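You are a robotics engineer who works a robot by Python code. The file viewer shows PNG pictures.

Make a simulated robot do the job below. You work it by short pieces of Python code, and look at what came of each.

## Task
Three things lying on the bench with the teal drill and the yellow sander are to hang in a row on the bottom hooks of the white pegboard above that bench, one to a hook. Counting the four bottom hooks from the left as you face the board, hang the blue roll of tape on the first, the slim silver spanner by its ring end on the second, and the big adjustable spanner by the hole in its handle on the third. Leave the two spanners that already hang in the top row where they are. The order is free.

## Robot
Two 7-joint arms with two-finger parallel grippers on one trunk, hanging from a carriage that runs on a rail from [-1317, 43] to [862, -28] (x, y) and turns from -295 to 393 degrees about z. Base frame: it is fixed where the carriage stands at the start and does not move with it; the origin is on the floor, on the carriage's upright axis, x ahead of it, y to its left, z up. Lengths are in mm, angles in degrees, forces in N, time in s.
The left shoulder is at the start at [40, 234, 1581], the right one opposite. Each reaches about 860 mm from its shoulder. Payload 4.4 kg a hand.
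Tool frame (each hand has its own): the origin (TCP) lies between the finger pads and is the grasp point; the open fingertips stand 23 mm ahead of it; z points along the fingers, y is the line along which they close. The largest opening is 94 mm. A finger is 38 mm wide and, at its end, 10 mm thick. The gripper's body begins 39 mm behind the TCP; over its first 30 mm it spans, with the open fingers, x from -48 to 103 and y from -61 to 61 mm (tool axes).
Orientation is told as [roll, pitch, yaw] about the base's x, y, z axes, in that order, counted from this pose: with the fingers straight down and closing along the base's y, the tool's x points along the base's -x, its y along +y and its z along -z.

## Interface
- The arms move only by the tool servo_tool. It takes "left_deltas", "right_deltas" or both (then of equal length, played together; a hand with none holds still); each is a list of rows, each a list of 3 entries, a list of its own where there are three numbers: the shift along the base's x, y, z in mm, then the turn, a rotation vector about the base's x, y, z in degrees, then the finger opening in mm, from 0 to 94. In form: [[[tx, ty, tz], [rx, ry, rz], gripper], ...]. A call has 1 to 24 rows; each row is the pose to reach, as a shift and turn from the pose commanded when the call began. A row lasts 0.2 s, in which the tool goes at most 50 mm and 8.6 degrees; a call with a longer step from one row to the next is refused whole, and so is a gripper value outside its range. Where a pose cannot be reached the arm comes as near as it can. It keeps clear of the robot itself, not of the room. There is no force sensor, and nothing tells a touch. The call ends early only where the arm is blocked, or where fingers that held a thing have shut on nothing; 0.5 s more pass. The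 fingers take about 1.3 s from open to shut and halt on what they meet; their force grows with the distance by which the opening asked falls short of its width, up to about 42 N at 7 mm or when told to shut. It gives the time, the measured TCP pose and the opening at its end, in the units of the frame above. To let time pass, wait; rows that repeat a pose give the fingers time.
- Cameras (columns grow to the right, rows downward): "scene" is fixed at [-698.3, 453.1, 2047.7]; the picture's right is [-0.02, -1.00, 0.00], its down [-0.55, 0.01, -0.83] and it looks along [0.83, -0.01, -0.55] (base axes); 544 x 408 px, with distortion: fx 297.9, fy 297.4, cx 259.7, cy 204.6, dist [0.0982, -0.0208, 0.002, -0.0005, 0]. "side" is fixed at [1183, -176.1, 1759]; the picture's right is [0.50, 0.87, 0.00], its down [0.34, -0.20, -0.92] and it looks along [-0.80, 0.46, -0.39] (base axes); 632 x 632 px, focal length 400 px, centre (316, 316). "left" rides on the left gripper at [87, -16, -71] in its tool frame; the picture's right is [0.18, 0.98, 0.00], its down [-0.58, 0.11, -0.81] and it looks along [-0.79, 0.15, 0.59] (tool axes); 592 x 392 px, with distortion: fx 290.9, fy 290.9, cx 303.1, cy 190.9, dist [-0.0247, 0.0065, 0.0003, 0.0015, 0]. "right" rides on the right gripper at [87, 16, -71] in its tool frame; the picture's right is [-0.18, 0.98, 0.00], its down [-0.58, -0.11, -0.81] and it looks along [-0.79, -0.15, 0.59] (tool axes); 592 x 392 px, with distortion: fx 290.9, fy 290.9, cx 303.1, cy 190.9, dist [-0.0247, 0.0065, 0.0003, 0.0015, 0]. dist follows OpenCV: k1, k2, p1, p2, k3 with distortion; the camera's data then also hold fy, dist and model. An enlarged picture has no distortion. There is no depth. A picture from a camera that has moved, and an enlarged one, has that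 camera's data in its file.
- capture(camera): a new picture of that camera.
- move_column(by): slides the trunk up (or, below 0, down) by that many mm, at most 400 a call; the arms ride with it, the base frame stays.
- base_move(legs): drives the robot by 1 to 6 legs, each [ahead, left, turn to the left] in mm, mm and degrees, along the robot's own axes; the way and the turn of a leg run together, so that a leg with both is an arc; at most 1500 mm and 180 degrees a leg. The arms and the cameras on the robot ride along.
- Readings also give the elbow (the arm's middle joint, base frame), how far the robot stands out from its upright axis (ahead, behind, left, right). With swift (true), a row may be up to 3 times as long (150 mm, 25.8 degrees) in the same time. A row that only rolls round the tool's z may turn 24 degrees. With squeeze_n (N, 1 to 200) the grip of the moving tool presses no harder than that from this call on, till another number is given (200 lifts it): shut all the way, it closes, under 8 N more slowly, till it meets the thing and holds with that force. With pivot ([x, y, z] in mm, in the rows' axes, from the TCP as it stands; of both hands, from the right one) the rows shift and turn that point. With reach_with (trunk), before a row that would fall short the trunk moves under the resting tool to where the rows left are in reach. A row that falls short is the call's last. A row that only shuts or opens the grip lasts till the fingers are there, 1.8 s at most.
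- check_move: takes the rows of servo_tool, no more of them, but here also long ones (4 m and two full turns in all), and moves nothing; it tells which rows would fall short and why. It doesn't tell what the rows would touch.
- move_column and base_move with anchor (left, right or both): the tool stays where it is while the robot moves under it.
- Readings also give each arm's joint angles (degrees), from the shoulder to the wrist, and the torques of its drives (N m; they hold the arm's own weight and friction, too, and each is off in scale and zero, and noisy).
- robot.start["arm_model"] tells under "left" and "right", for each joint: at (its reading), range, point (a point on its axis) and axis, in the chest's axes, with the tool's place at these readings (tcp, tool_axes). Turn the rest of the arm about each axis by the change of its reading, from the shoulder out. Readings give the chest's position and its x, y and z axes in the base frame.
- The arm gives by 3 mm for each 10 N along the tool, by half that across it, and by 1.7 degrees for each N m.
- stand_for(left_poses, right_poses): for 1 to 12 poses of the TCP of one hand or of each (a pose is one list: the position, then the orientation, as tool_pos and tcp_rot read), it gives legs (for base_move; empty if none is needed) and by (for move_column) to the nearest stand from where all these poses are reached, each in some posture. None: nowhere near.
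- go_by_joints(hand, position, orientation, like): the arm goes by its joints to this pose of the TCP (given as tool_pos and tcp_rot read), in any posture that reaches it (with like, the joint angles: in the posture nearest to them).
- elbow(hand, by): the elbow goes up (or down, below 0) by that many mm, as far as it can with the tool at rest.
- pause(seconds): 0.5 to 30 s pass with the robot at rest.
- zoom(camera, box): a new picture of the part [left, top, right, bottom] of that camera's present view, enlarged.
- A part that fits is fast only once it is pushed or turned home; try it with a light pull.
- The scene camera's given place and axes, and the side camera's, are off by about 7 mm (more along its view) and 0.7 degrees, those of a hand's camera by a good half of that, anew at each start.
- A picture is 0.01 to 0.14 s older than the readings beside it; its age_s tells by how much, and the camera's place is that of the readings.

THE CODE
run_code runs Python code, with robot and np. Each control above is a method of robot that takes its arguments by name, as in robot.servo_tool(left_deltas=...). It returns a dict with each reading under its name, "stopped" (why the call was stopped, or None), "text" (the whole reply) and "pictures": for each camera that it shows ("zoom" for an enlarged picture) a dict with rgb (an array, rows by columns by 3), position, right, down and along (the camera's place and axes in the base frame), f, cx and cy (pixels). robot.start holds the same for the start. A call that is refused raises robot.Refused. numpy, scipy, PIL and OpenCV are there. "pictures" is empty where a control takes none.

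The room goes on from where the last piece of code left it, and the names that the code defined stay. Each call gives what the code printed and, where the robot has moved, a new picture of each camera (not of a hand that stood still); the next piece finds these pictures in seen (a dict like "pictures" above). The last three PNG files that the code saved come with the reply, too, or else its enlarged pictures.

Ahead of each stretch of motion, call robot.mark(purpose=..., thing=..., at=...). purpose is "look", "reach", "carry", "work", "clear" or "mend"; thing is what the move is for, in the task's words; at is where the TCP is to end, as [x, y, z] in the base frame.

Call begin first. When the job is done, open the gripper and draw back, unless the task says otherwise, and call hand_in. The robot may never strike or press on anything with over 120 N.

Request:
begin()

```text
The code runs in /workdir/runs/start0.
time_s: 0.0
left_tool_pos: [372.2, 499.2, 1814.1]
left_tcp_rot: [0.0, 0.0, 0.0]
left_finger_gap: 94.1
left_joint angles: [130.5, -8.2, 76.0, 79.3, 50.9, 112.9, 95.5]
left_joint torques: [12.43, -2.2, -5.18, -5.25, -0.11, -0.08, 0.04]
left_elbow: [320.9, 209.2, 1830.8]
right_tool_pos: [376.1, 41.1, 1792.4]
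right_tcp_rot: [0.0, -0.1, 0.0]
right_finger_gap: 93.8
right_joint angles: [131.8, 8.2, -81.1, 81.0, 130.6, -108.1, 82.9]
right_joint torques: [16.43, 3.99, 6.23, -4.88, 0.07, 0.12, 0.04]
right_elbow: [314.7, -257.6, 1834.7]
trunk travel left (down, up): [-718.0, 52.0]
robot x, y, heading: [3.8, 0.7, -0.0]
stands out: [425.0, 94.0, 560.0, 326.0]
chest position: [-0.1, 0.6, 1580.4]
chest axes: [[1.0, 0.0, 0.0], [0.0, 1.0, 0.0], [0.0, 0.0, 1.0]]
at 0 s; pictures: scene, right, left, side
```

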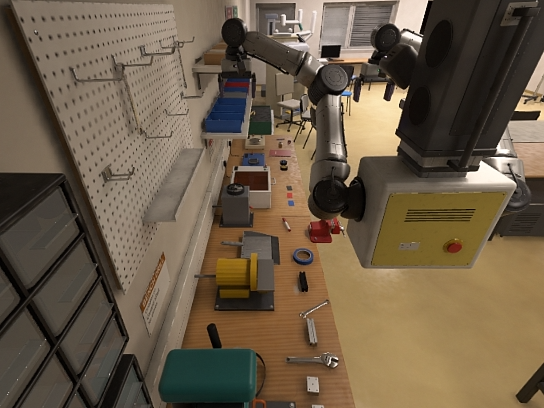

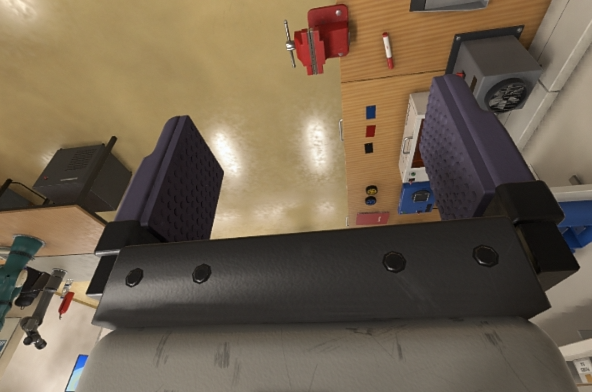

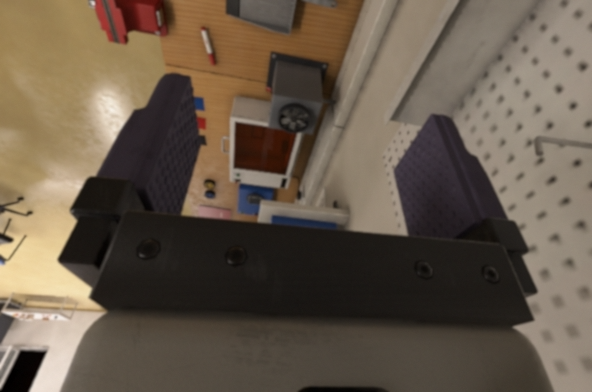

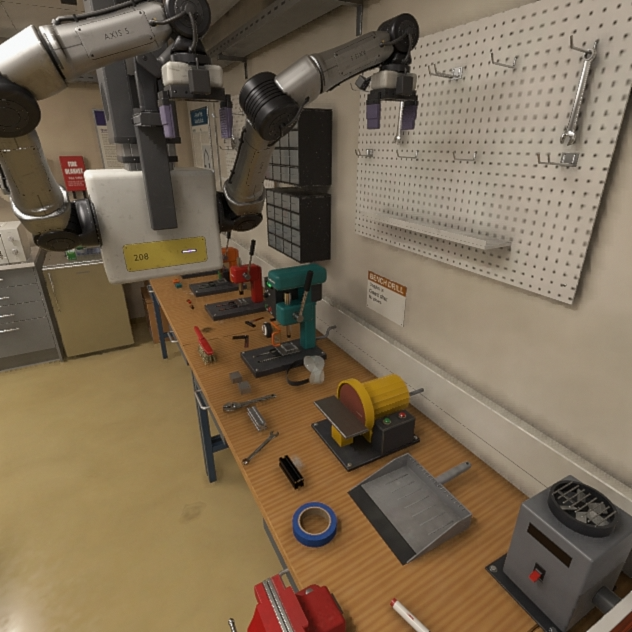

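```python
import pprint
from PIL import Image
print({k:(v if k not in('pictures','text') else None) for k,v in robot.start.items()})
for k,v in robot.start['pictures'].items():
    print(k,{a:b for a,b in v.items() if a!='rgb'}, v['rgb'].shape)
Z={}
def zoom(cam,box,name):
    r=robot.zoom(camera=cam,box=box)
    p=r['pictures']['zoom']; Z[name]=p
    Image.fromarray(p['rgb']).save(name+'.png')
    return p
p=zoom('side',[340,0,632,292],'s_board')
print({a:b for a,b in p.items() if a!='rgb'}, p['rgb'].shape)
zoom('scene',[40,10,240,210],'c_board')
zoom('side',[200,370,380,550],'s_bench');
```

```text
{'stopped': None, 'text': None, 'time_s': 0.0, 'left_tool_pos': [372.2, 499.2, 1814.1], 'left_tcp_rot': [0.0, 0.0, 0.0], 'left_finger_gap': 94.1, 'left_joint angles': [130.5, -8.2, 76.0, 79.3, 50.9, 112.9, 95.5], 'left_joint torques': [12.43, -2.2, -5.18, -5.25, -0.11, -0.08, 0.04], 'left_elbow': [320.9, 209.2, 1830.8], 'right_tool_pos': [376.1, 41.1, 1792.4], 'right_tcp_rot': [0.0, -0.1, 0.0], 'right_finger_gap': 93.8, 'right_joint angles': [131.8, 8.2, -81.1, 81.0, 130.6, -108.1, 82.9], 'right_joint torques': [16.43, 3.99, 6.23, -4.88, 0.07, 0.12, 0.04], 'right_elbow': [314.7, -257.6, 1834.7], 'trunk travel left (down, up)': [-718.0, 52.0], 'robot x, y, heading': [3.8, 0.7, -0.0], 'stands out': [425.0, 94.0, 560.0, 326.0], 'chest position': [-0.1, 0.6, 1580.4], 'chest axes': [[1.0, 0.0, 0.0], [0.0, 1.0, 0.0], [0.0, 0.0, 1.0]], 'pictures': None, 'arm_model': {'left': {'at': [130.52, -8.23, 75.97, 79.28, 50.94, 112.88, 95.53], 'range': [[-66.0, 170.0], [-23.0, 147.0], [-147.0, 147.0], [2.0, 144.0], [-164.0, 164.0], [-115.0, 115.0], [-172.0, 172.0]], 'point': [[40.0, 161.4, 0.0], [40.0, 234.3, 0.0], [124.5, 218.3, 72.3], [320.1, 210.7, 249.4], [352.8, 296.3, 308.1], [372.5,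 499.2, 394.3], [372.5, 499.2, 339.3]], 'axis': [[0.0, -1.0, 0.0], [-0.6497, 0.0, 0.7602], [-0.7523, 0.1432, -0.643], [-0.6567, -0.24, 0.7149], [-0.0889, -0.9168, -0.3894], [-0.9953, 0.0967, -0.0004], [-0.0004, -0.0006, 1.0]], 'slides': [False, False, False, False, False, False, False], 'tcp': [372.6, 499.3, 232.3], 'tool_axes': [[-1.0, 0.0003, -0.0004], [0.0003, 1.0, 0.0006], [0.0004, 0.0006, -1.0]]}, 'right': {'at': [131.82, 8.22, -81.05, 80.97, 130.59, -108.07, 82.9], 'range': [[-66.0, 170.0], [-23.0, 147.0], [-147.0, 147.0], [2.0, 144.0], [-164.0, 164.0], [-115.0, 115.0], [-172.0, 172.0]], 'point': [[40.0, -161.4, 0.0], [40.0, -234.4, 0.0], [122.9, -250.4, 74.2], [316.3, -257.3, 253.7], [351.3, -168.3, 305.5], [377.2, 40.5, 374.3], [377.2, 40.5, 319.3]], 'axis': [[0.0, -1.0, 0.0], [0.6668, 0.0, -0.7452], [0.7376, -0.1429, 0.66], [-0.6752, -0.1539, 0.7213], [0.1173, 0.9431, 0.311], [0.9923, -0.1235, 0.0005], [0.0006, 0.0008, -1.0]], 'slides': [False, False, False, False, False, False, False], 'tcp': [377.3, 40.6, 212.3], 'tool_axes': [[-1.0, -0.0001, -0.0006], [-0.0001, 1.0, 0.0008], [0.0006, 0.0008, -1.0]]}}}
scene {'position': array([-698.3,  453.1, 2047.7]), 'right': array([-0.0177, -0.9998,  0.    ]), 'down': array([-0.5532,  0.0098, -0.833 ]), 'along': array([ 0.8329, -0.0147, -0.5533]), 'f': 297.9, 'cx': 259.7, 'cy': 204.6, 'fy': 297.4, 'dist': array([ 0.0982, -0.0208,  0.002 , -0.0005,  0.    ]), 'model': 'radial', 'age_s': 0.042} (408, 544, 3)
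right {'position': array([ 290.8,   56.8, 1864. ]), 'right': array([1.836e-01, 9.830e-01, 1.000e-04]), 'down': array([ 0.5806, -0.1085,  0.8069]), 'along': array([ 0.7932, -0.1481, -0.5907]), 'f': 290.9, 'cx': 303.1, 'cy': 190.9, 'fy': 290.9, 'dist': array([-0.0247,  0.0065,  0.0003,  0.0015,  0.    ]), 'model': 'radial', 'age_s': 0.044} (392, 592, 3)
left {'position': array([ 284.5,  484.4, 1885.5]), 'right': array([-1.828e-01,  9.832e-01, -6.000e-04]), 'down': array([0.5813, 0.1085, 0.8064]), 'along': array([ 0.7929,  0.147 , -0.5914]), 'f': 290.9, 'cx': 303.1, 'cy': 190.9, 'fy': 290.9, 'dist': array([-0.0247,  0.0065,  0.0003,  0.0015,  0.    ]), 'model': 'radial', 'age_s': 0.053} (392, 592, 3)
side {'position': array([1183. , -176.1, 1759. ]), 'right': array([0.4997, 0.8662, 0.    ]), 'down': array([ 0.3419, -0.1972, -0.9188]), 'along': array([-0.7959,  0.4592, -0.3947]), 'f': 400.2, 'cx': 316.0, 'cy': 316.0, 'age_s': 0.03} (632, 632, 3)
{'position': array([1183. , -176.1, 1759. ]), 'right': array([0.4997, 0.8662, 0.    ]), 'down': array([ 0.3419, -0.1972, -0.9188]), 'along': array([-0.7959,  0.4592, -0.3947]), 'f': 866.3, 'cx': -51.9, 'cy': 683.9, 'age_s': 0.03} (632, 632, 3)
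at 0 s; pictures: s_board.png, c_board.png, s_bench.png
```

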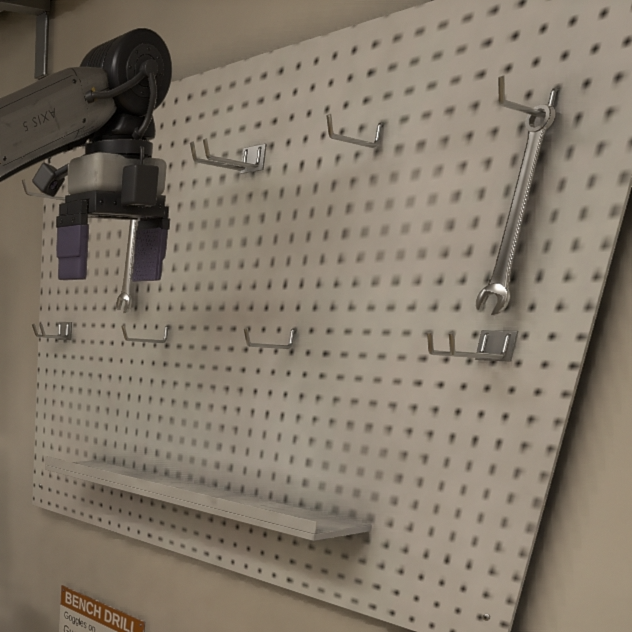

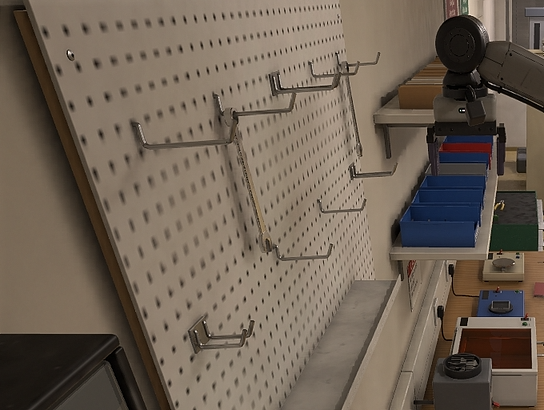

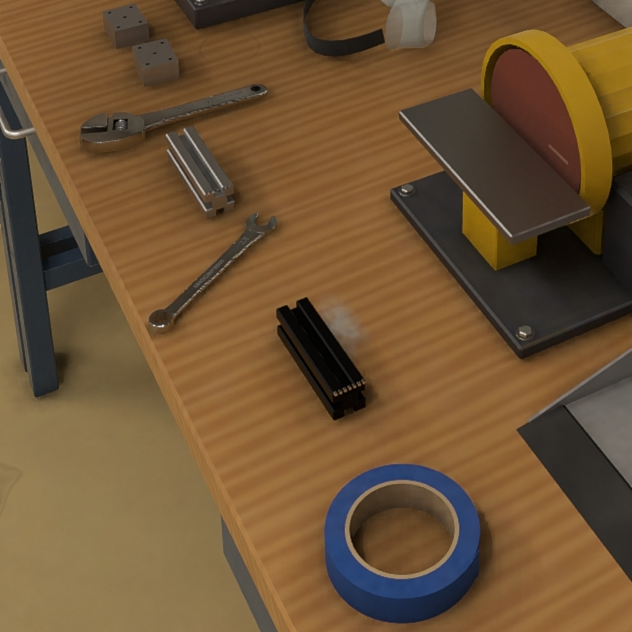

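```python
zoom('side',[345,120,430,205],'s_h12')
zoom('side',[430,120,515,205],'s_h3')
zoom('scene',[95,120,185,188],'c_h12');
```

```text
at 0 s; pictures: s_h12.png, s_h3.png, c_h12.png
```

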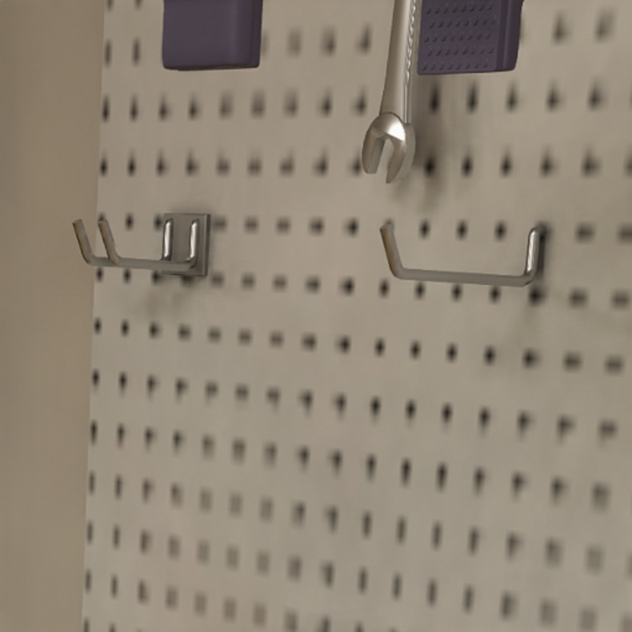

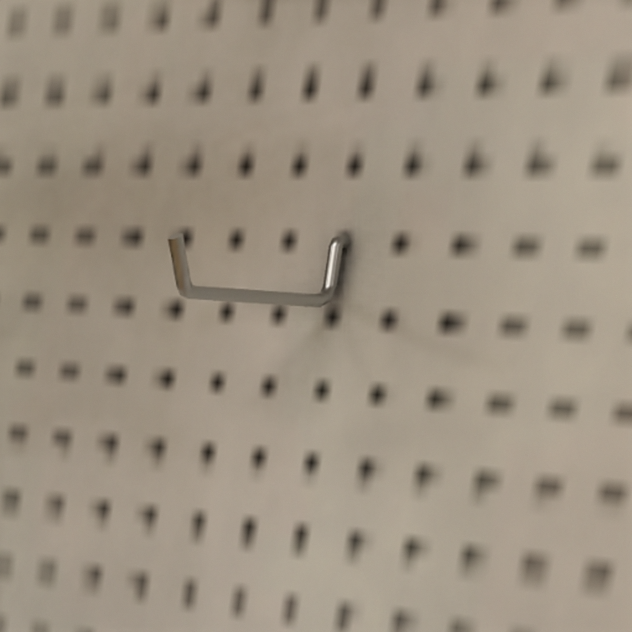

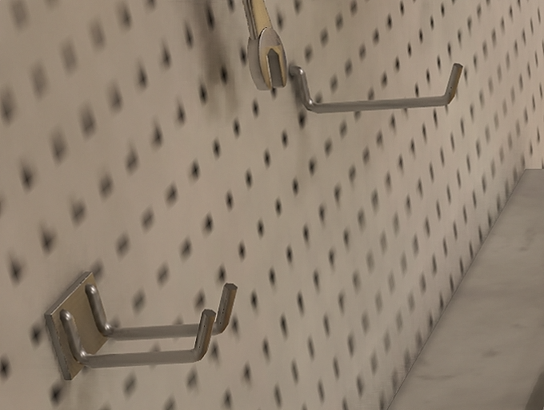

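```python
zoom('scene',[275,335,355,395],'c_adj')
zoom('scene',[275,280,355,340],'c_slim')
zoom('scene',[265,230,345,290],'c_tape');
```

```text
at 0 s; pictures: c_adj.png, c_slim.png, c_tape.png
```

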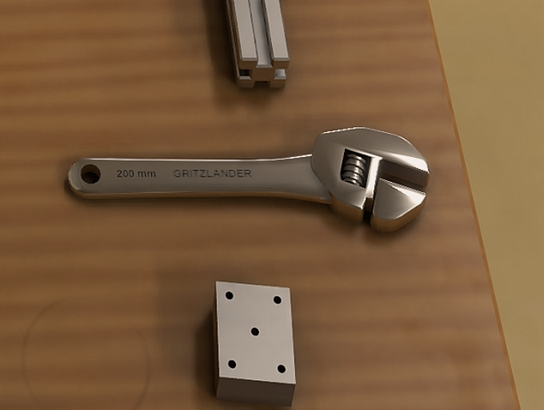

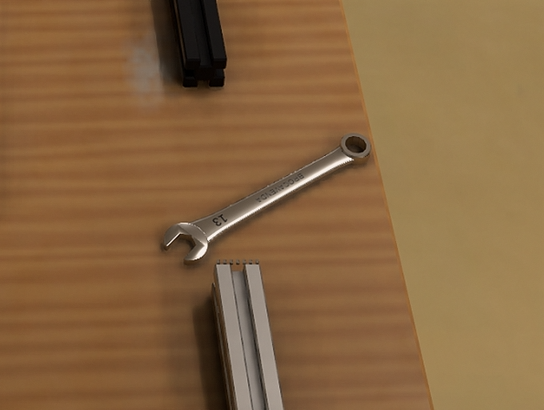

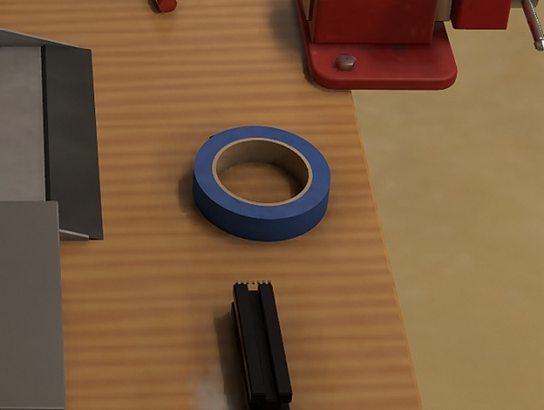

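```python
zoom('side',[210,365,290,445],'s_adj')
zoom('side',[222,407,302,487],'s_slim')
zoom('side',[275,485,355,565],'s_tape');
```

```text
at 0 s; pictures: s_adj.png, s_slim.png, s_tape.png
```

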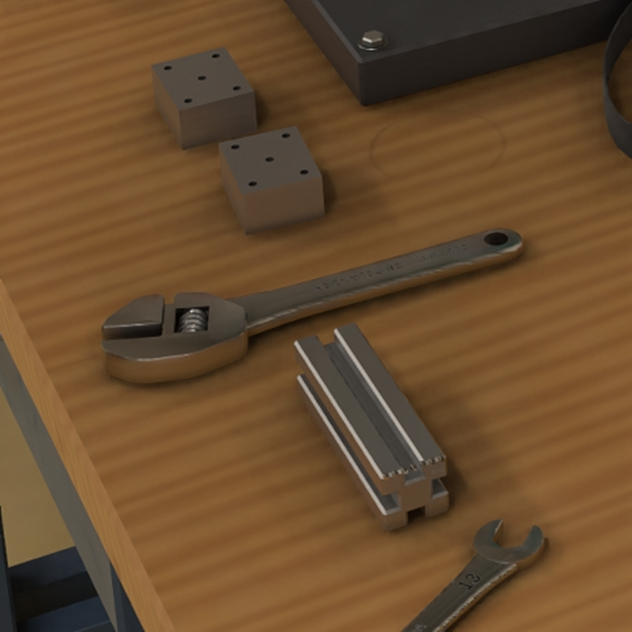

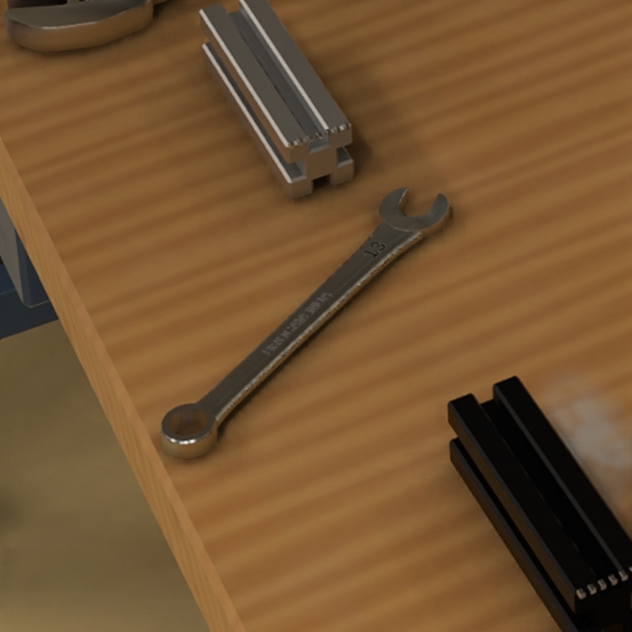

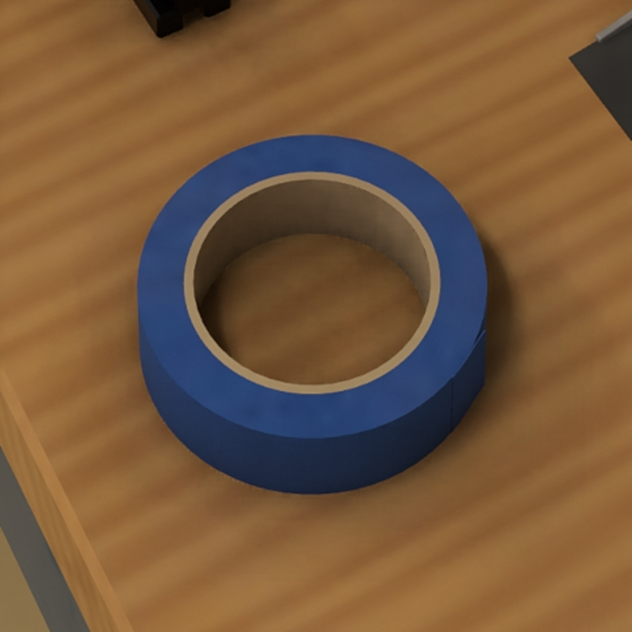

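```python
import cv2
from scipy.spatial.transform import Rotation as Rot
from scipy.optimize import least_squares
np.set_printoptions(precision=2,suppress=True,linewidth=160)
def camR(p): return np.array([p['right'],p['down'],p['along']]).T
def Kof(p): return np.array([[p['f'],0,p['cx']],[0,p.get('fy',p['f']),p['cy']],[0,0,1.]])
def nrm(p,uv):
    if p.get('dist') is not None:
        q=cv2.undistortPoints(np.array([[uv]],float),Kof(p),np.array(p['dist'],float))[0,0]
    else: q=[(uv[0]-p['cx'])/p['f'],(uv[1]-p['cy'])/p.get('fy',p['f'])]
    return np.array([q[0],q[1],1.])
def ray(p,uv):
    d=camR(p)@nrm(p,uv); return np.array(p['position'],float), d/np.linalg.norm(d)
def proj(p,X):
    X=np.atleast_2d(np.array(X,float)); c=(X-p['position'])@camR(p)
    d=np.array(p['dist'],float) if p.get('dist') is not None else np.zeros(5)
    return cv2.projectPoints(c,np.zeros(3),np.zeros(3),Kof(p),d)[0].reshape(-1,2)
def tri(obs):
    A=np.zeros((3,3));b=np.zeros(3);rs=[ray(p,uv) for p,uv in obs]
    for o,d in rs:
        M=np.eye(3)-np.outer(d,d);A+=M;b+=M@o
    X=np.linalg.solve(A,b)
    return X,[round(float(np.linalg.norm(np.cross(X-o,d))),1) for o,d in rs]
def onz(p,uv,z):
    o,d=ray(p,uv); return o+d*(z-o[2])/d[2]
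def onpl(p,uv,P0,n):
    o,d=ray(p,uv); n=np.array(n,float); return o+d*((np.array(P0)-o)@n)/(d@n)
M={
'adj_hole':[('c_adj',(90.5,174)),('s_adj',(496,238.5))],
'blk_c':[('c_adj',(255,331.5)),('s_adj',(269.5,159))],
'slim_ring':[('c_slim',(355,144)),('s_slim',(187,421.5))],
'slim_13':[('c_slim',(220,220)),('s_slim',(375,248))],
'tape_c':[('c_tape',(262,171.5)),('s_tape',(312,282))],
'h1a_tip':[('c_h12',(209,312)),('s_h12',(77,221))],
'h1b_tip':[('c_h12',(231,286)),('s_h12',(102,221))],
'h1a_bend':[('c_h12',(198,355)),('s_h12',(90,261))],
'h1b_bend':[('c_h12',(220,328)),('s_h12',(114,262))],
'h1b_root':[('c_h12',(106,333)),('s_h12',(190,266))],
'h2_tip':[('c_h12',(458,65)),('s_h12',(385,225))],
'h2_bend':[('c_h12',(448,100)),('s_h12',(399,273))],
'h2_root':[('c_h12',(309,107)),('s_h12',(527,281))],
'h3_tip':[('c_board',(366,199)),('s_h3',(175,237))],
'h3_bend':[('c_board',(362,209)),('s_h3',(186,292))],
'h3_root':[('c_board',(322,211)),('s_h3',(327,299))],
}
for k,v in M.items(): print(k,*tri([(Z[n],uv) for n,uv in v]))
zoom('scene',[140,95,200,140],'c_h3')
zoom('scene',[125,120,185,165],'c_h2')
zoom('scene',[90,150,150,195],'c_h1');
```

```text
adj_hole [-29.98 329.18 865.2 ] [1.2, 1.2]
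blk_c [-128.    250.3   881.55] [1.1, 1.1]
slim_ring [246.16 114.12 864.53] [0.4, 0.4]
slim_13 [187.44 218.71 861.72] [1.2, 1.2]
tape_c [547.2  185.45 876.75] [0.8, 0.8]
h1a_tip [ -99.02  727.13 1740.06] [0.2, 0.2]
h1b_tip [ -77.33  726.29 1740.07] [0.5, 0.5]
h1a_bend [ -98.75  735.54 1722.  ] [0.2, 0.2]
h1b_bend [ -77.33  734.47 1722.  ] [0.2, 0.2]
h1b_root [ -75.87  779.09 1719.59] [0.3, 0.3]
h2_tip [ 163.77  694.99 1740.27] [1.5, 1.5]
h2_bend [ 165.1   703.18 1721.94] [1.5, 1.5]
h2_root [ 166.57  772.76 1718.05] [1.4, 1.4]
h3_tip [ 393.66  687.76 1738.06] [2.6, 2.6]
h3_bend [ 393.6   696.84 1720.54] [2.2, 2.2]
h3_root [ 395.97  766.92 1716.93] [2.4, 2.4]
at 0 s; pictures: c_h3.png, c_h2.png, c_h1.png
```

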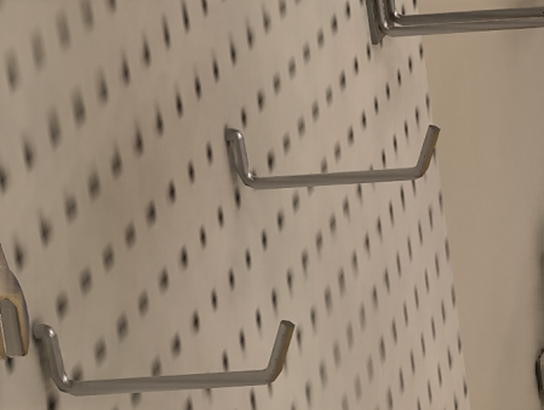

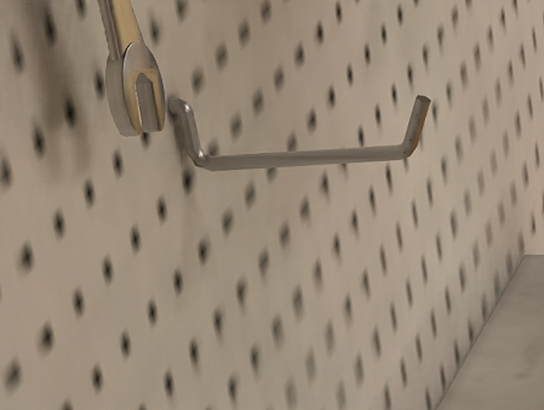

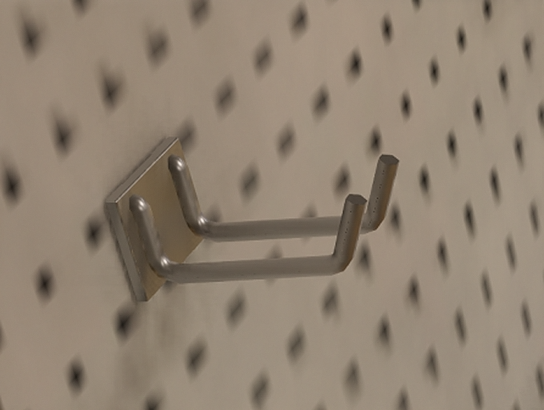

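```python
zoom('scene',[100,110,280,245],'c_shelf')
zoom('scene',[140,228,380,408],'c_bench')
zoom('side',[190,230,480,520],'s_drill');
r=robot.check_move(left_deltas=[[[0,-100,-300],[0,0,0],60]])
print(r)
```

```text
{'stopped': None, 'text': 'every row is in reach', 'every row is in reach': '', 'pictures': {}}
at 0 s; pictures: scene, side, c_shelf.png, c_bench.png, s_drill.png
```

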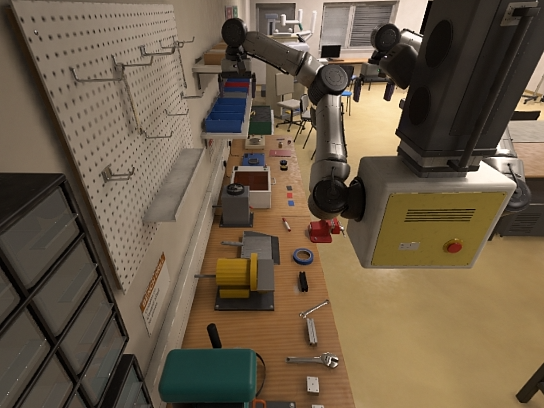

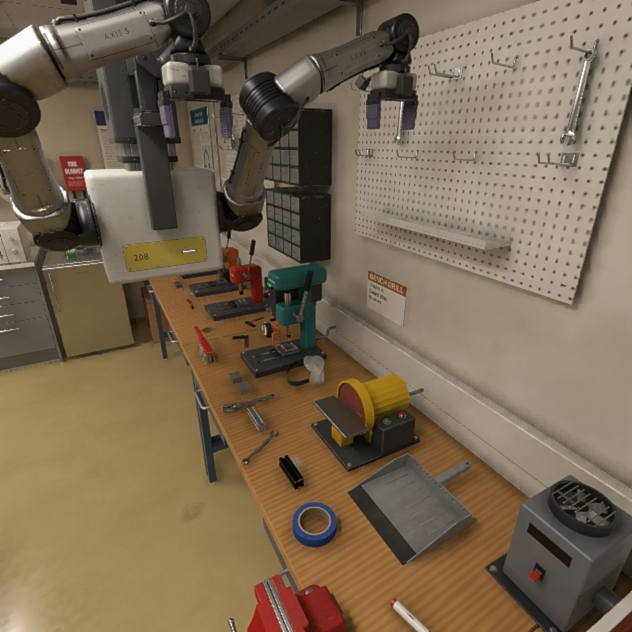

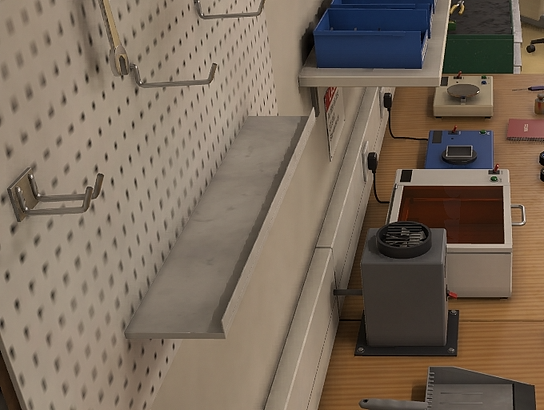

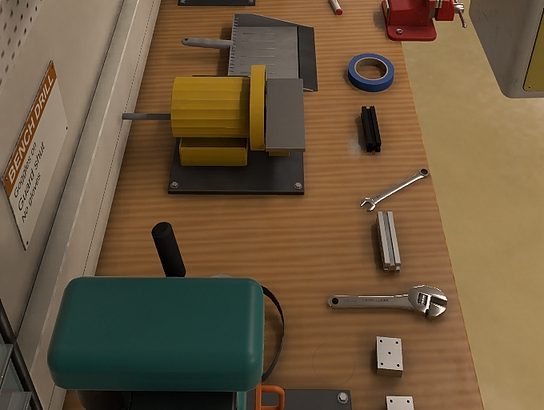

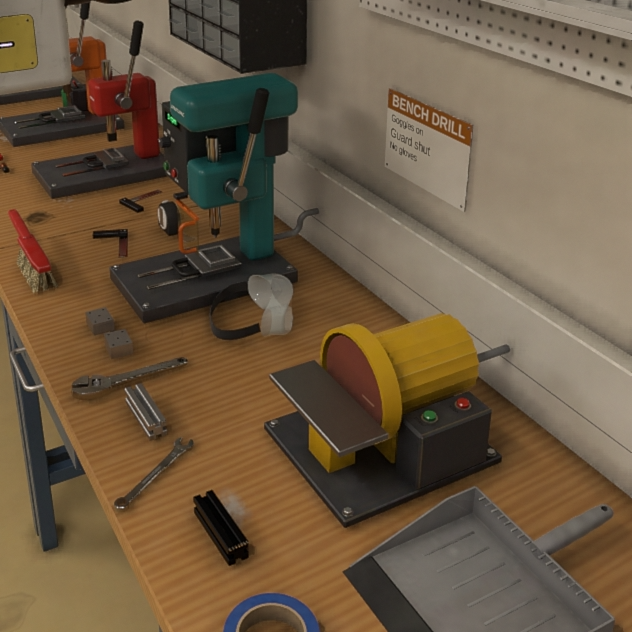

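```python
M2={
'h3_tip':[('c_h3',(434.5,127)),('s_h3',(175,237))],
'h3_bend':[('c_h3',(420,173)),('s_h3',(186,292))],
'h3_root':[('c_h3',(250,183)),('s_h3',(327,299))],
'h2_tip':[('c_h2',(423.5,98)),('s_h12',(385,225))],
'h2_bend':[('c_h2',(407,152)),('s_h12',(399,273))],
'h2_root':[('c_h2',(203,163)),('s_h12',(527,281))],
'shelf_far_lip':[('c_shelf',(313,107)),('s_board',(317,519))],
'shelf_far_back':[('c_shelf',(247,116)),('s_board',(371,524))],
'shelf_near_lip':[('c_shelf',(222,320)),('s_board',(44,459))],
'drill_lever':[('c_bench',(161,229)),('s_drill',(262,92))],
'sander_bolt':[('c_bench',(298,185)),('s_drill',(273,425))],
'drill_bolt':[('c_bench',(343,397)),('s_drill',(146,306))],
'drill_front_top':[('c_bench',(256,283)),('s_drill',(190,103))],
'sander_tab':[('c_bench',(305,149)),('s_drill',(271,375))],
'top3_tip':[('c_board',(347,64)),('s_board',(206,140))],
'top4_tip':[('c_board',(359,61)),('s_board',(328,115))],
'top5_tip':[('c_board',(380,53)),('s_board',(501,77))],
'span_bottom':[('c_h2',(143,131)),('s_h12',(380,178))],
}
for k,v in M2.items(): print(k,*tri([(Z[n],uv) for n,uv in v]))
for n,uvs,z in [('c_tape',[(193,172),(331,172),(213,171),(312,171),(217,171),(308,171)],877),('s_tape',[(137,290),(487,282),(184,284),(440,282),(194,284),(430,282),(312,134),(312,437)],877),
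 ('c_adj',[(68,175),(90.5,174),(81,174),(100,174),(200,159),(200,191),(280,158),(280,194),(312,155),(428,170),(428,195),(360,128),(370,225)],865),
 ('c_slim',[(355,144),(345,144),(365,144),(185,243),(270,185),(277,201)],862)]:
    for uv in uvs: print(n,uv,onz(Z[n],uv,z))
o,d=ray(Z['s_tape'],(312,493)); P=onz(Z['s_tape'],(312,437),877); t=np.linalg.norm(P[:2]-o[:2])/np.linalg.norm(d[:2]); print(o+d*t)
zoom('side',[455,135,485,165],'t1');zoom('side',[258,386,282,410],'t2');zoom('scene',[280,352,304,370],'t3');
```

```text
h3_tip [ 392.69  688.96 1738.3 ] [2.3, 2.3]
h3_bend [ 393.09  697.24 1720.23] [2.5, 2.5]
h3_root [ 396.29  766.18 1716.26] [3.1, 3.1]
h2_tip [ 163.89  694.88 1740.24] [1.6, 1.6]
h2_bend [ 164.67  703.47 1721.8 ] [1.7, 1.7]
h2_root [ 167.34  771.78 1717.63] [1.8, 1.8]
shelf_far_lip [ 545.77  671.84 1540.02] [3.8, 3.8]
shelf_far_back [ 548.53  769.15 1524.68] [2.7, 2.7]
shelf_near_lip [   9.67  683.67 1539.64] [2.4, 2.4]
drill_lever [-172.39  580.44 1284.94] [1.4, 1.4]
sander_bolt [212.46 381.35 869.36] [0.3, 0.3]
drill_bolt [-195.95  333.61  888.54] [0.7, 0.7]
drill_front_top [-233.58  461.78 1265.45] [1.3, 1.3]
sander_tab [219.83 371.29 971.57] [1.8, 1.8]
top3_tip [ 313.19  672.66 1945.88] [3.0, 3.0]
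top4_tip [ 470.05  685.59 1941.24] [3.4, 3.4]
top5_tip [ 649.68  679.91 1939.21] [5.0, 5.0]
span_bottom [  85.68  757.24 1758.3 ] [1.2, 1.2]
c_tape (193, 172) [546.98 241.89 877.  ]
c_tape (331, 172) [544.96 127.89 877.  ]
c_tape (213, 171) [547.88 225.23 877.  ]
c_tape (312, 171) [546.43 143.4  877.  ]
c_tape (217, 171) [547.82 221.92 877.  ]
c_tape (308, 171) [546.49 146.7  877.  ]
s_tape (137, 290) [522.01 135.87 877.  ]
s_tape (487, 282) [575.78 235.03 877.  ]
s_tape (184, 284) [527.59 150.   877.  ]
s_tape (440, 282) [568.2  221.89 877.  ]
s_tape (194, 284) [529.2  152.79 877.  ]
s_tape (430, 282) [566.59 219.1  877.  ]
s_tape (312, 134) [497.12 214.99 877.  ]
s_tape (312, 437) [595.28 158.81 877.  ]
c_adj (68, 175) [-30.67 341.25 865.  ]
c_adj (90.5, 174) [-30.3  328.07 865.  ]
c_adj (81, 174) [-30.2  333.62 865.  ]
c_adj (100, 174) [-30.4  322.53 865.  ]
c_adj (200, 159) [-22.43 262.94 865.  ]
c_adj (200, 191) [-41.51 265.61 865.  ]
c_adj (280, 158) [-22.65 215.88 865.  ]
c_adj (280, 194) [-44.09 219.57 865.  ]
c_adj (312, 155) [-21.17 196.76 865.  ]
c_adj (428, 170) [-31.4  130.65 865.  ]
c_adj (428, 195) [-46.19 134.07 865.  ]
c_adj (360, 128) [ -5.13 165.16 865.  ]
c_adj (370, 225) [-62.96 171.23 865.  ]
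c_slim (355, 144) [248.07 113.06 862.  ]
c_slim (345, 144) [248.2  120.11 862.  ]
c_slim (365, 144) [247.95 106.01 862.  ]
c_slim (185, 243) [169.04 243.86 862.  ]
c_slim (270, 185) [214.6  178.84 862.  ]
c_slim (277, 201) [201.41 176.26 862.  ]
[595.26 158.78 852.13]
at 0 s; pictures: t1.png, t2.png, t3.png
```

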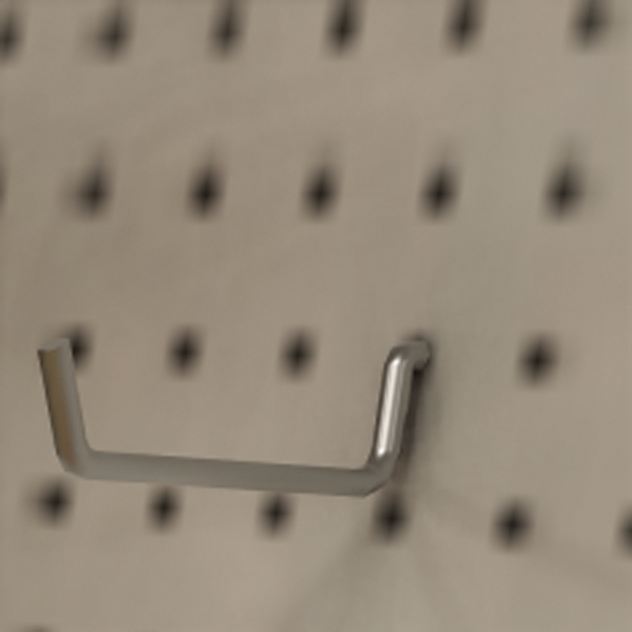

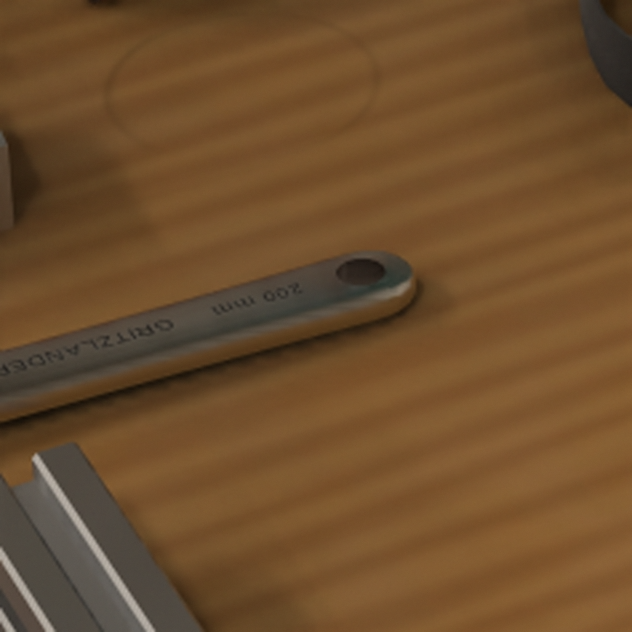

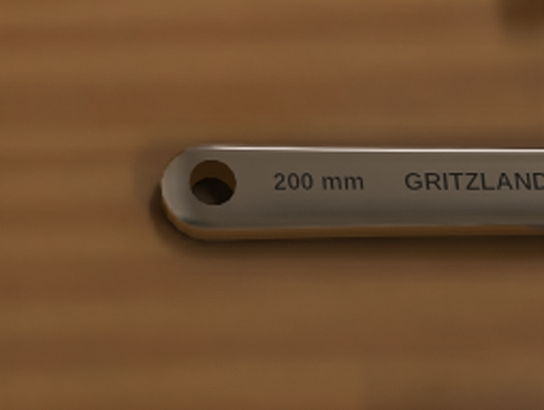

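```python
print(Z['t1']['f'],Z['t2']['f'],Z['t3']['f'])
zoom('side',[465,215,525,275],'s_sh1');zoom('scene',[165,130,225,175],'c_sh1');zoom('side',[210,385,280,425],'s_adj2');
```

```text
6403.7 6403.7 4806.6
at 0 s; pictures: s_sh1.png, c_sh1.png, s_adj2.png
```

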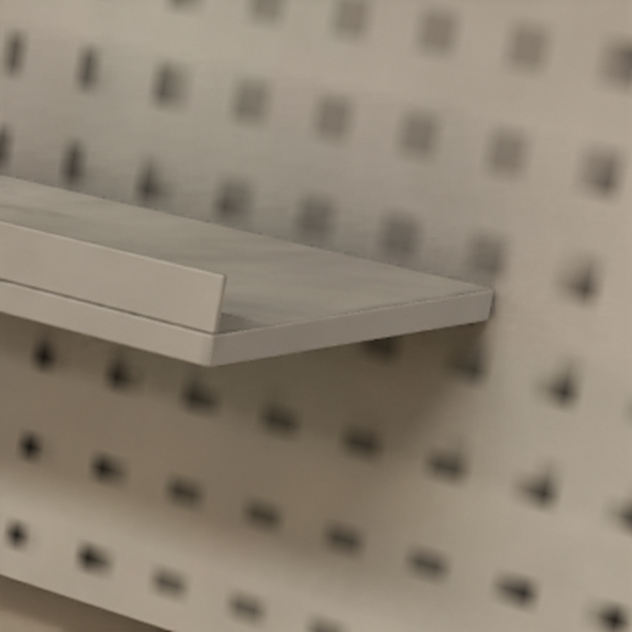

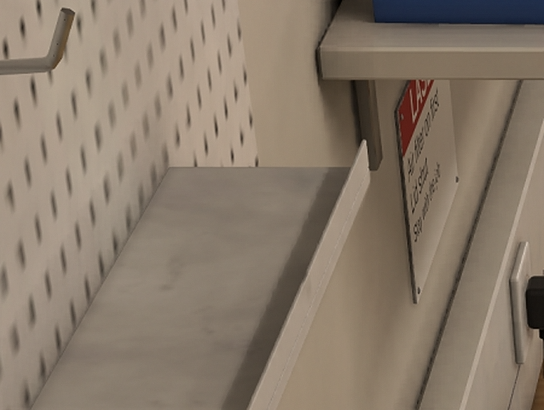

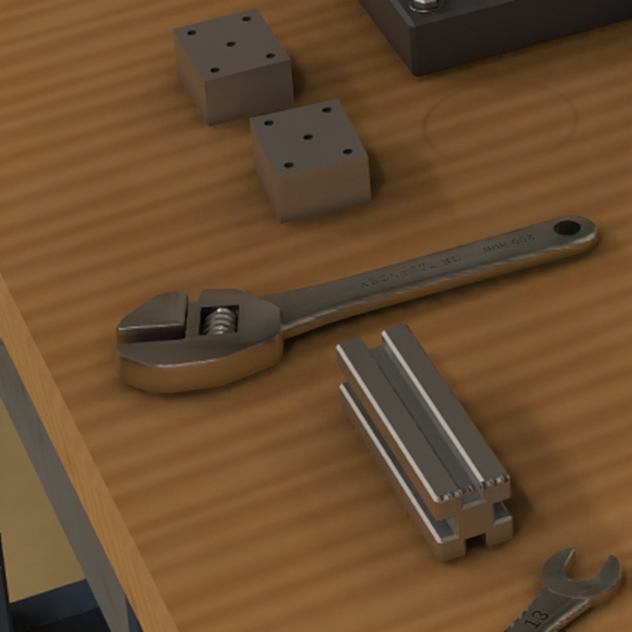

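```python
def mark(name,pts,out=None,col=(255,0,0),r=4):
    p=Z[name] if isinstance(name,str) else name
    im=p['rgb'].copy()
    for u,v in proj(p,pts):
        if abs(u)<5000 and abs(v)<5000: cv2.drawMarker(im,(int(round(u)),int(round(v))),col,cv2.MARKER_CROSS,2*r,1)
    Image.fromarray(im).save((out or name)+'.png')
R0=np.diag([-1.,1,-1])
def rpy2R(rpy): return Rot.from_euler('xyz',rpy,degrees=True).as_matrix()@R0
def R2rpy(R): return Rot.from_matrix(R@R0.T).as_euler('xyz',degrees=True)
def pose(r,h): return np.array(r[h+'_tool_pos'],float), rpy2R(r[h+'_tcp_rot'])
def tips(r,h):
    p,R=pose(r,h);g=r[h+'_finger_gap']/2
    return [p+R@np.array([x,s*(g+t),23]) for x in(-19,19) for s in(-1,1) for t in (0,10)]+[p]
S0=robot.start
zoom('side',[350,60,435,145],'s_L');mark('s_L',tips(S0,'left'))
zoom('scene',[200,55,280,115],'c_L');mark('c_L',tips(S0,'left'))
zoom('side',[148,55,243,150],'s_R');mark('s_R',tips(S0,'right'))
```

```text
at 0 s; pictures: s_L.png, c_L.png, s_R.png
```

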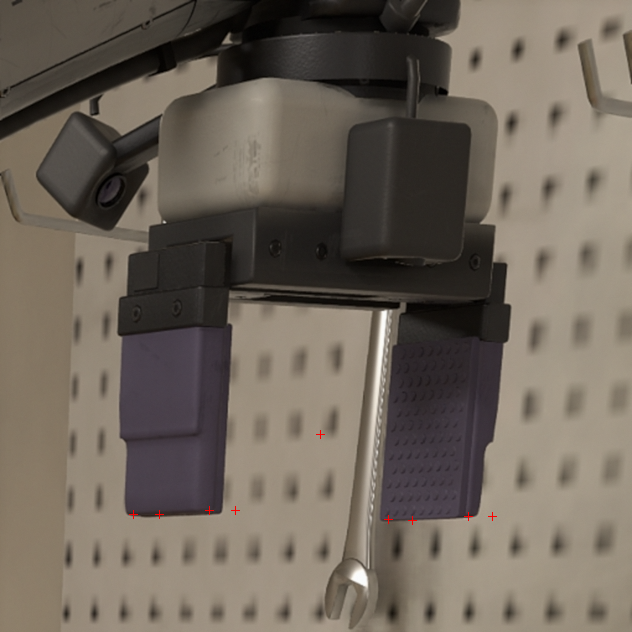

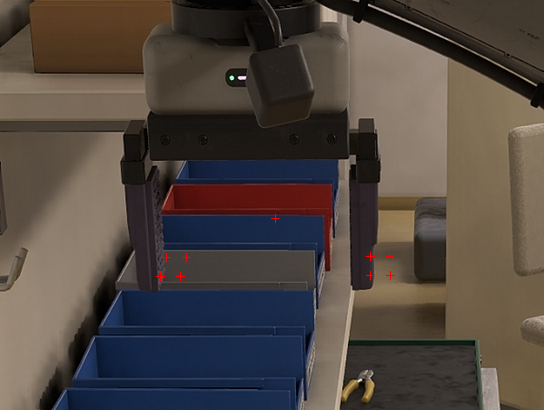

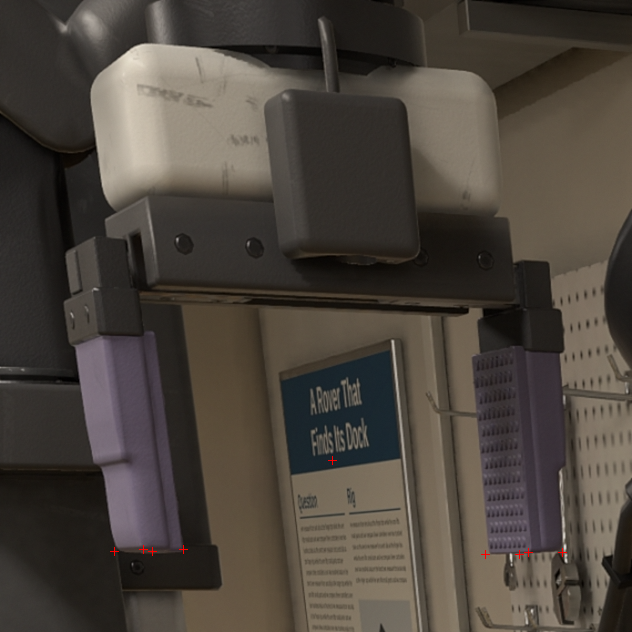

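```python
zoom('right',[275,0,425,100],'r0_a');zoom('left',[85,0,235,100],'l0_a');zoom('left',[370,60,592,207],'l0_b');
```

```text
at 0 s; pictures: r0_a.png, l0_a.png, l0_b.png
```

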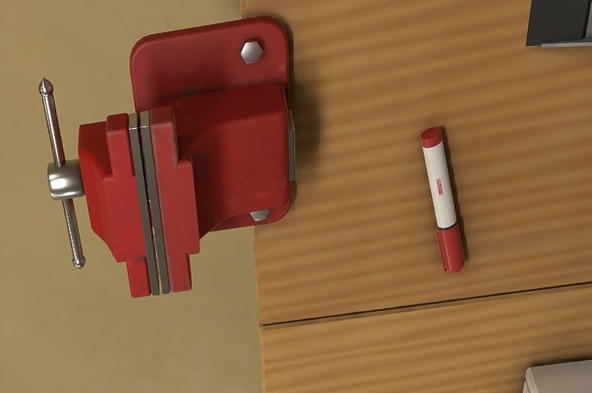

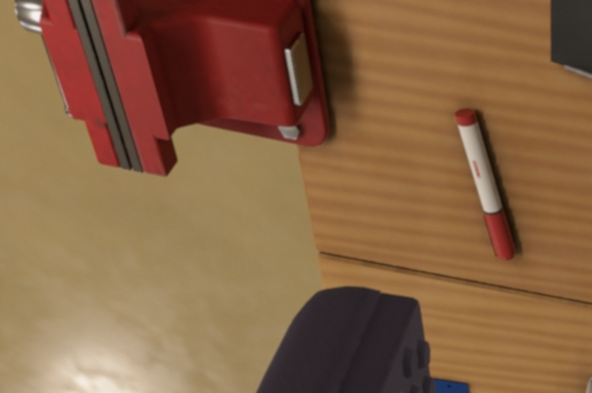

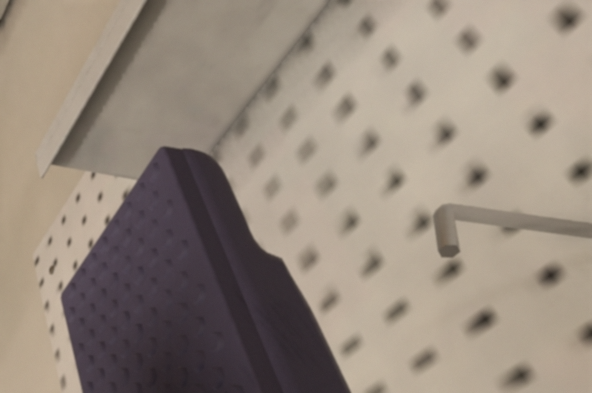

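```python
zoom('scene',[265,180,355,248],'c_vise');zoom('side',[340,482,490,632],'s_mark');zoom('side',[520,125,590,195],'s_h4');
```

```text
at 0 s; pictures: c_vise.png, s_mark.png, s_h4.png
```

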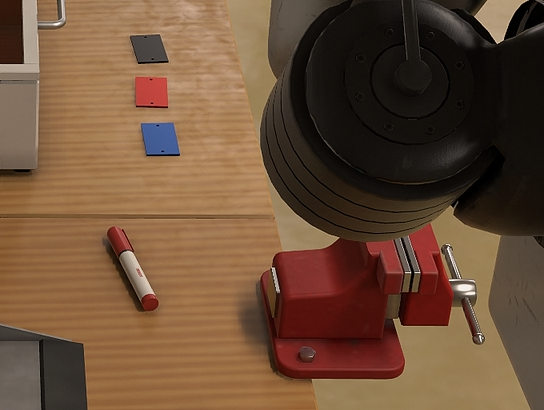

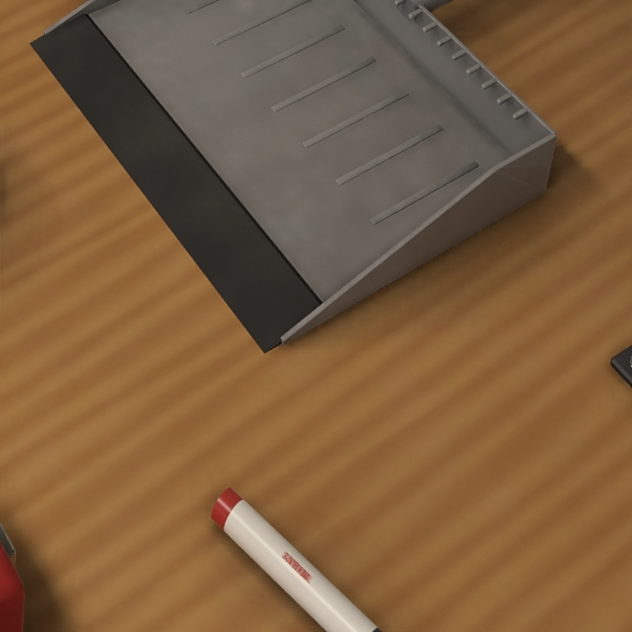

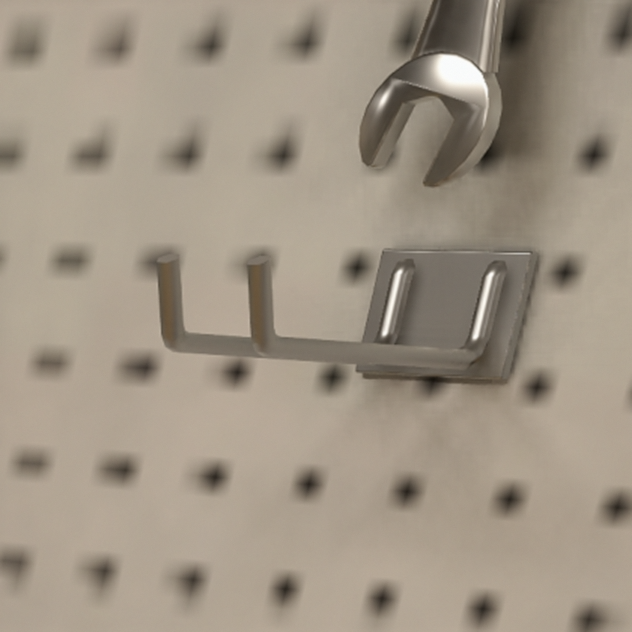

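```python
zoom('scene',[212,70,264,109],'c_L2');zoom('scene',[340,62,404,110],'c_R');mark('c_R',tips(S0,'right'));zoom('scene',[165,72,217,111],'c_h4');
```

```text
at 0 s; pictures: c_L2.png, c_R.png, c_h4.png
```

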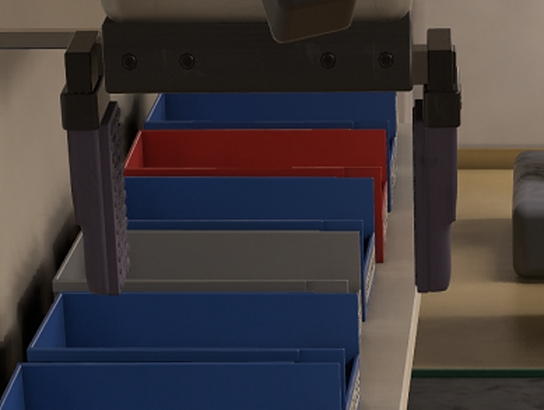

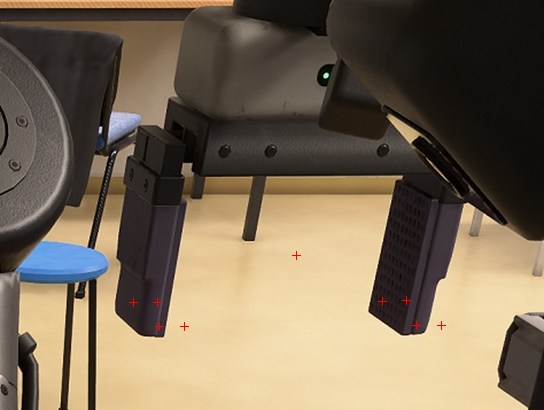

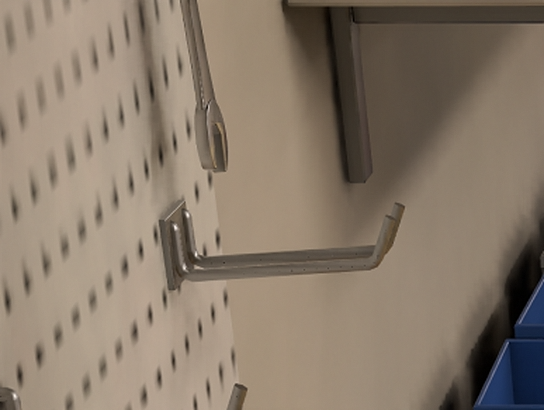

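```python
def up(name,k=2,out=None,gam=1.0):
    im=Z[name]['rgb'].astype(float)/255; im=(im**gam*255).astype(np.uint8)
    Image.fromarray(cv2.resize(im,None,fx=k,fy=k,interpolation=cv2.INTER_CUBIC)).save((out or name)+'.png')
zoom('right',[90,40,540,338],'r0_f');zoom('left',[90,40,540,338],'l0_f')
up('r0_f',2,gam=.6);up('l0_f',2,gam=.6)
print({a:b for a,b in Z['l0_f'].items() if a!='rgb'})
```

```text
{'position': array([ 284.5,  484.4, 1885.5]), 'right': array([-0.18,  0.98, -0.  ]), 'down': array([0.58, 0.11, 0.81]), 'along': array([ 0.79,  0.15, -0.59]), 'f': 376.1, 'cx': 281.3, 'cy': 198.8, 'age_s': 0.053}
at 0 s; pictures: r0_f.png, l0_f.png
```

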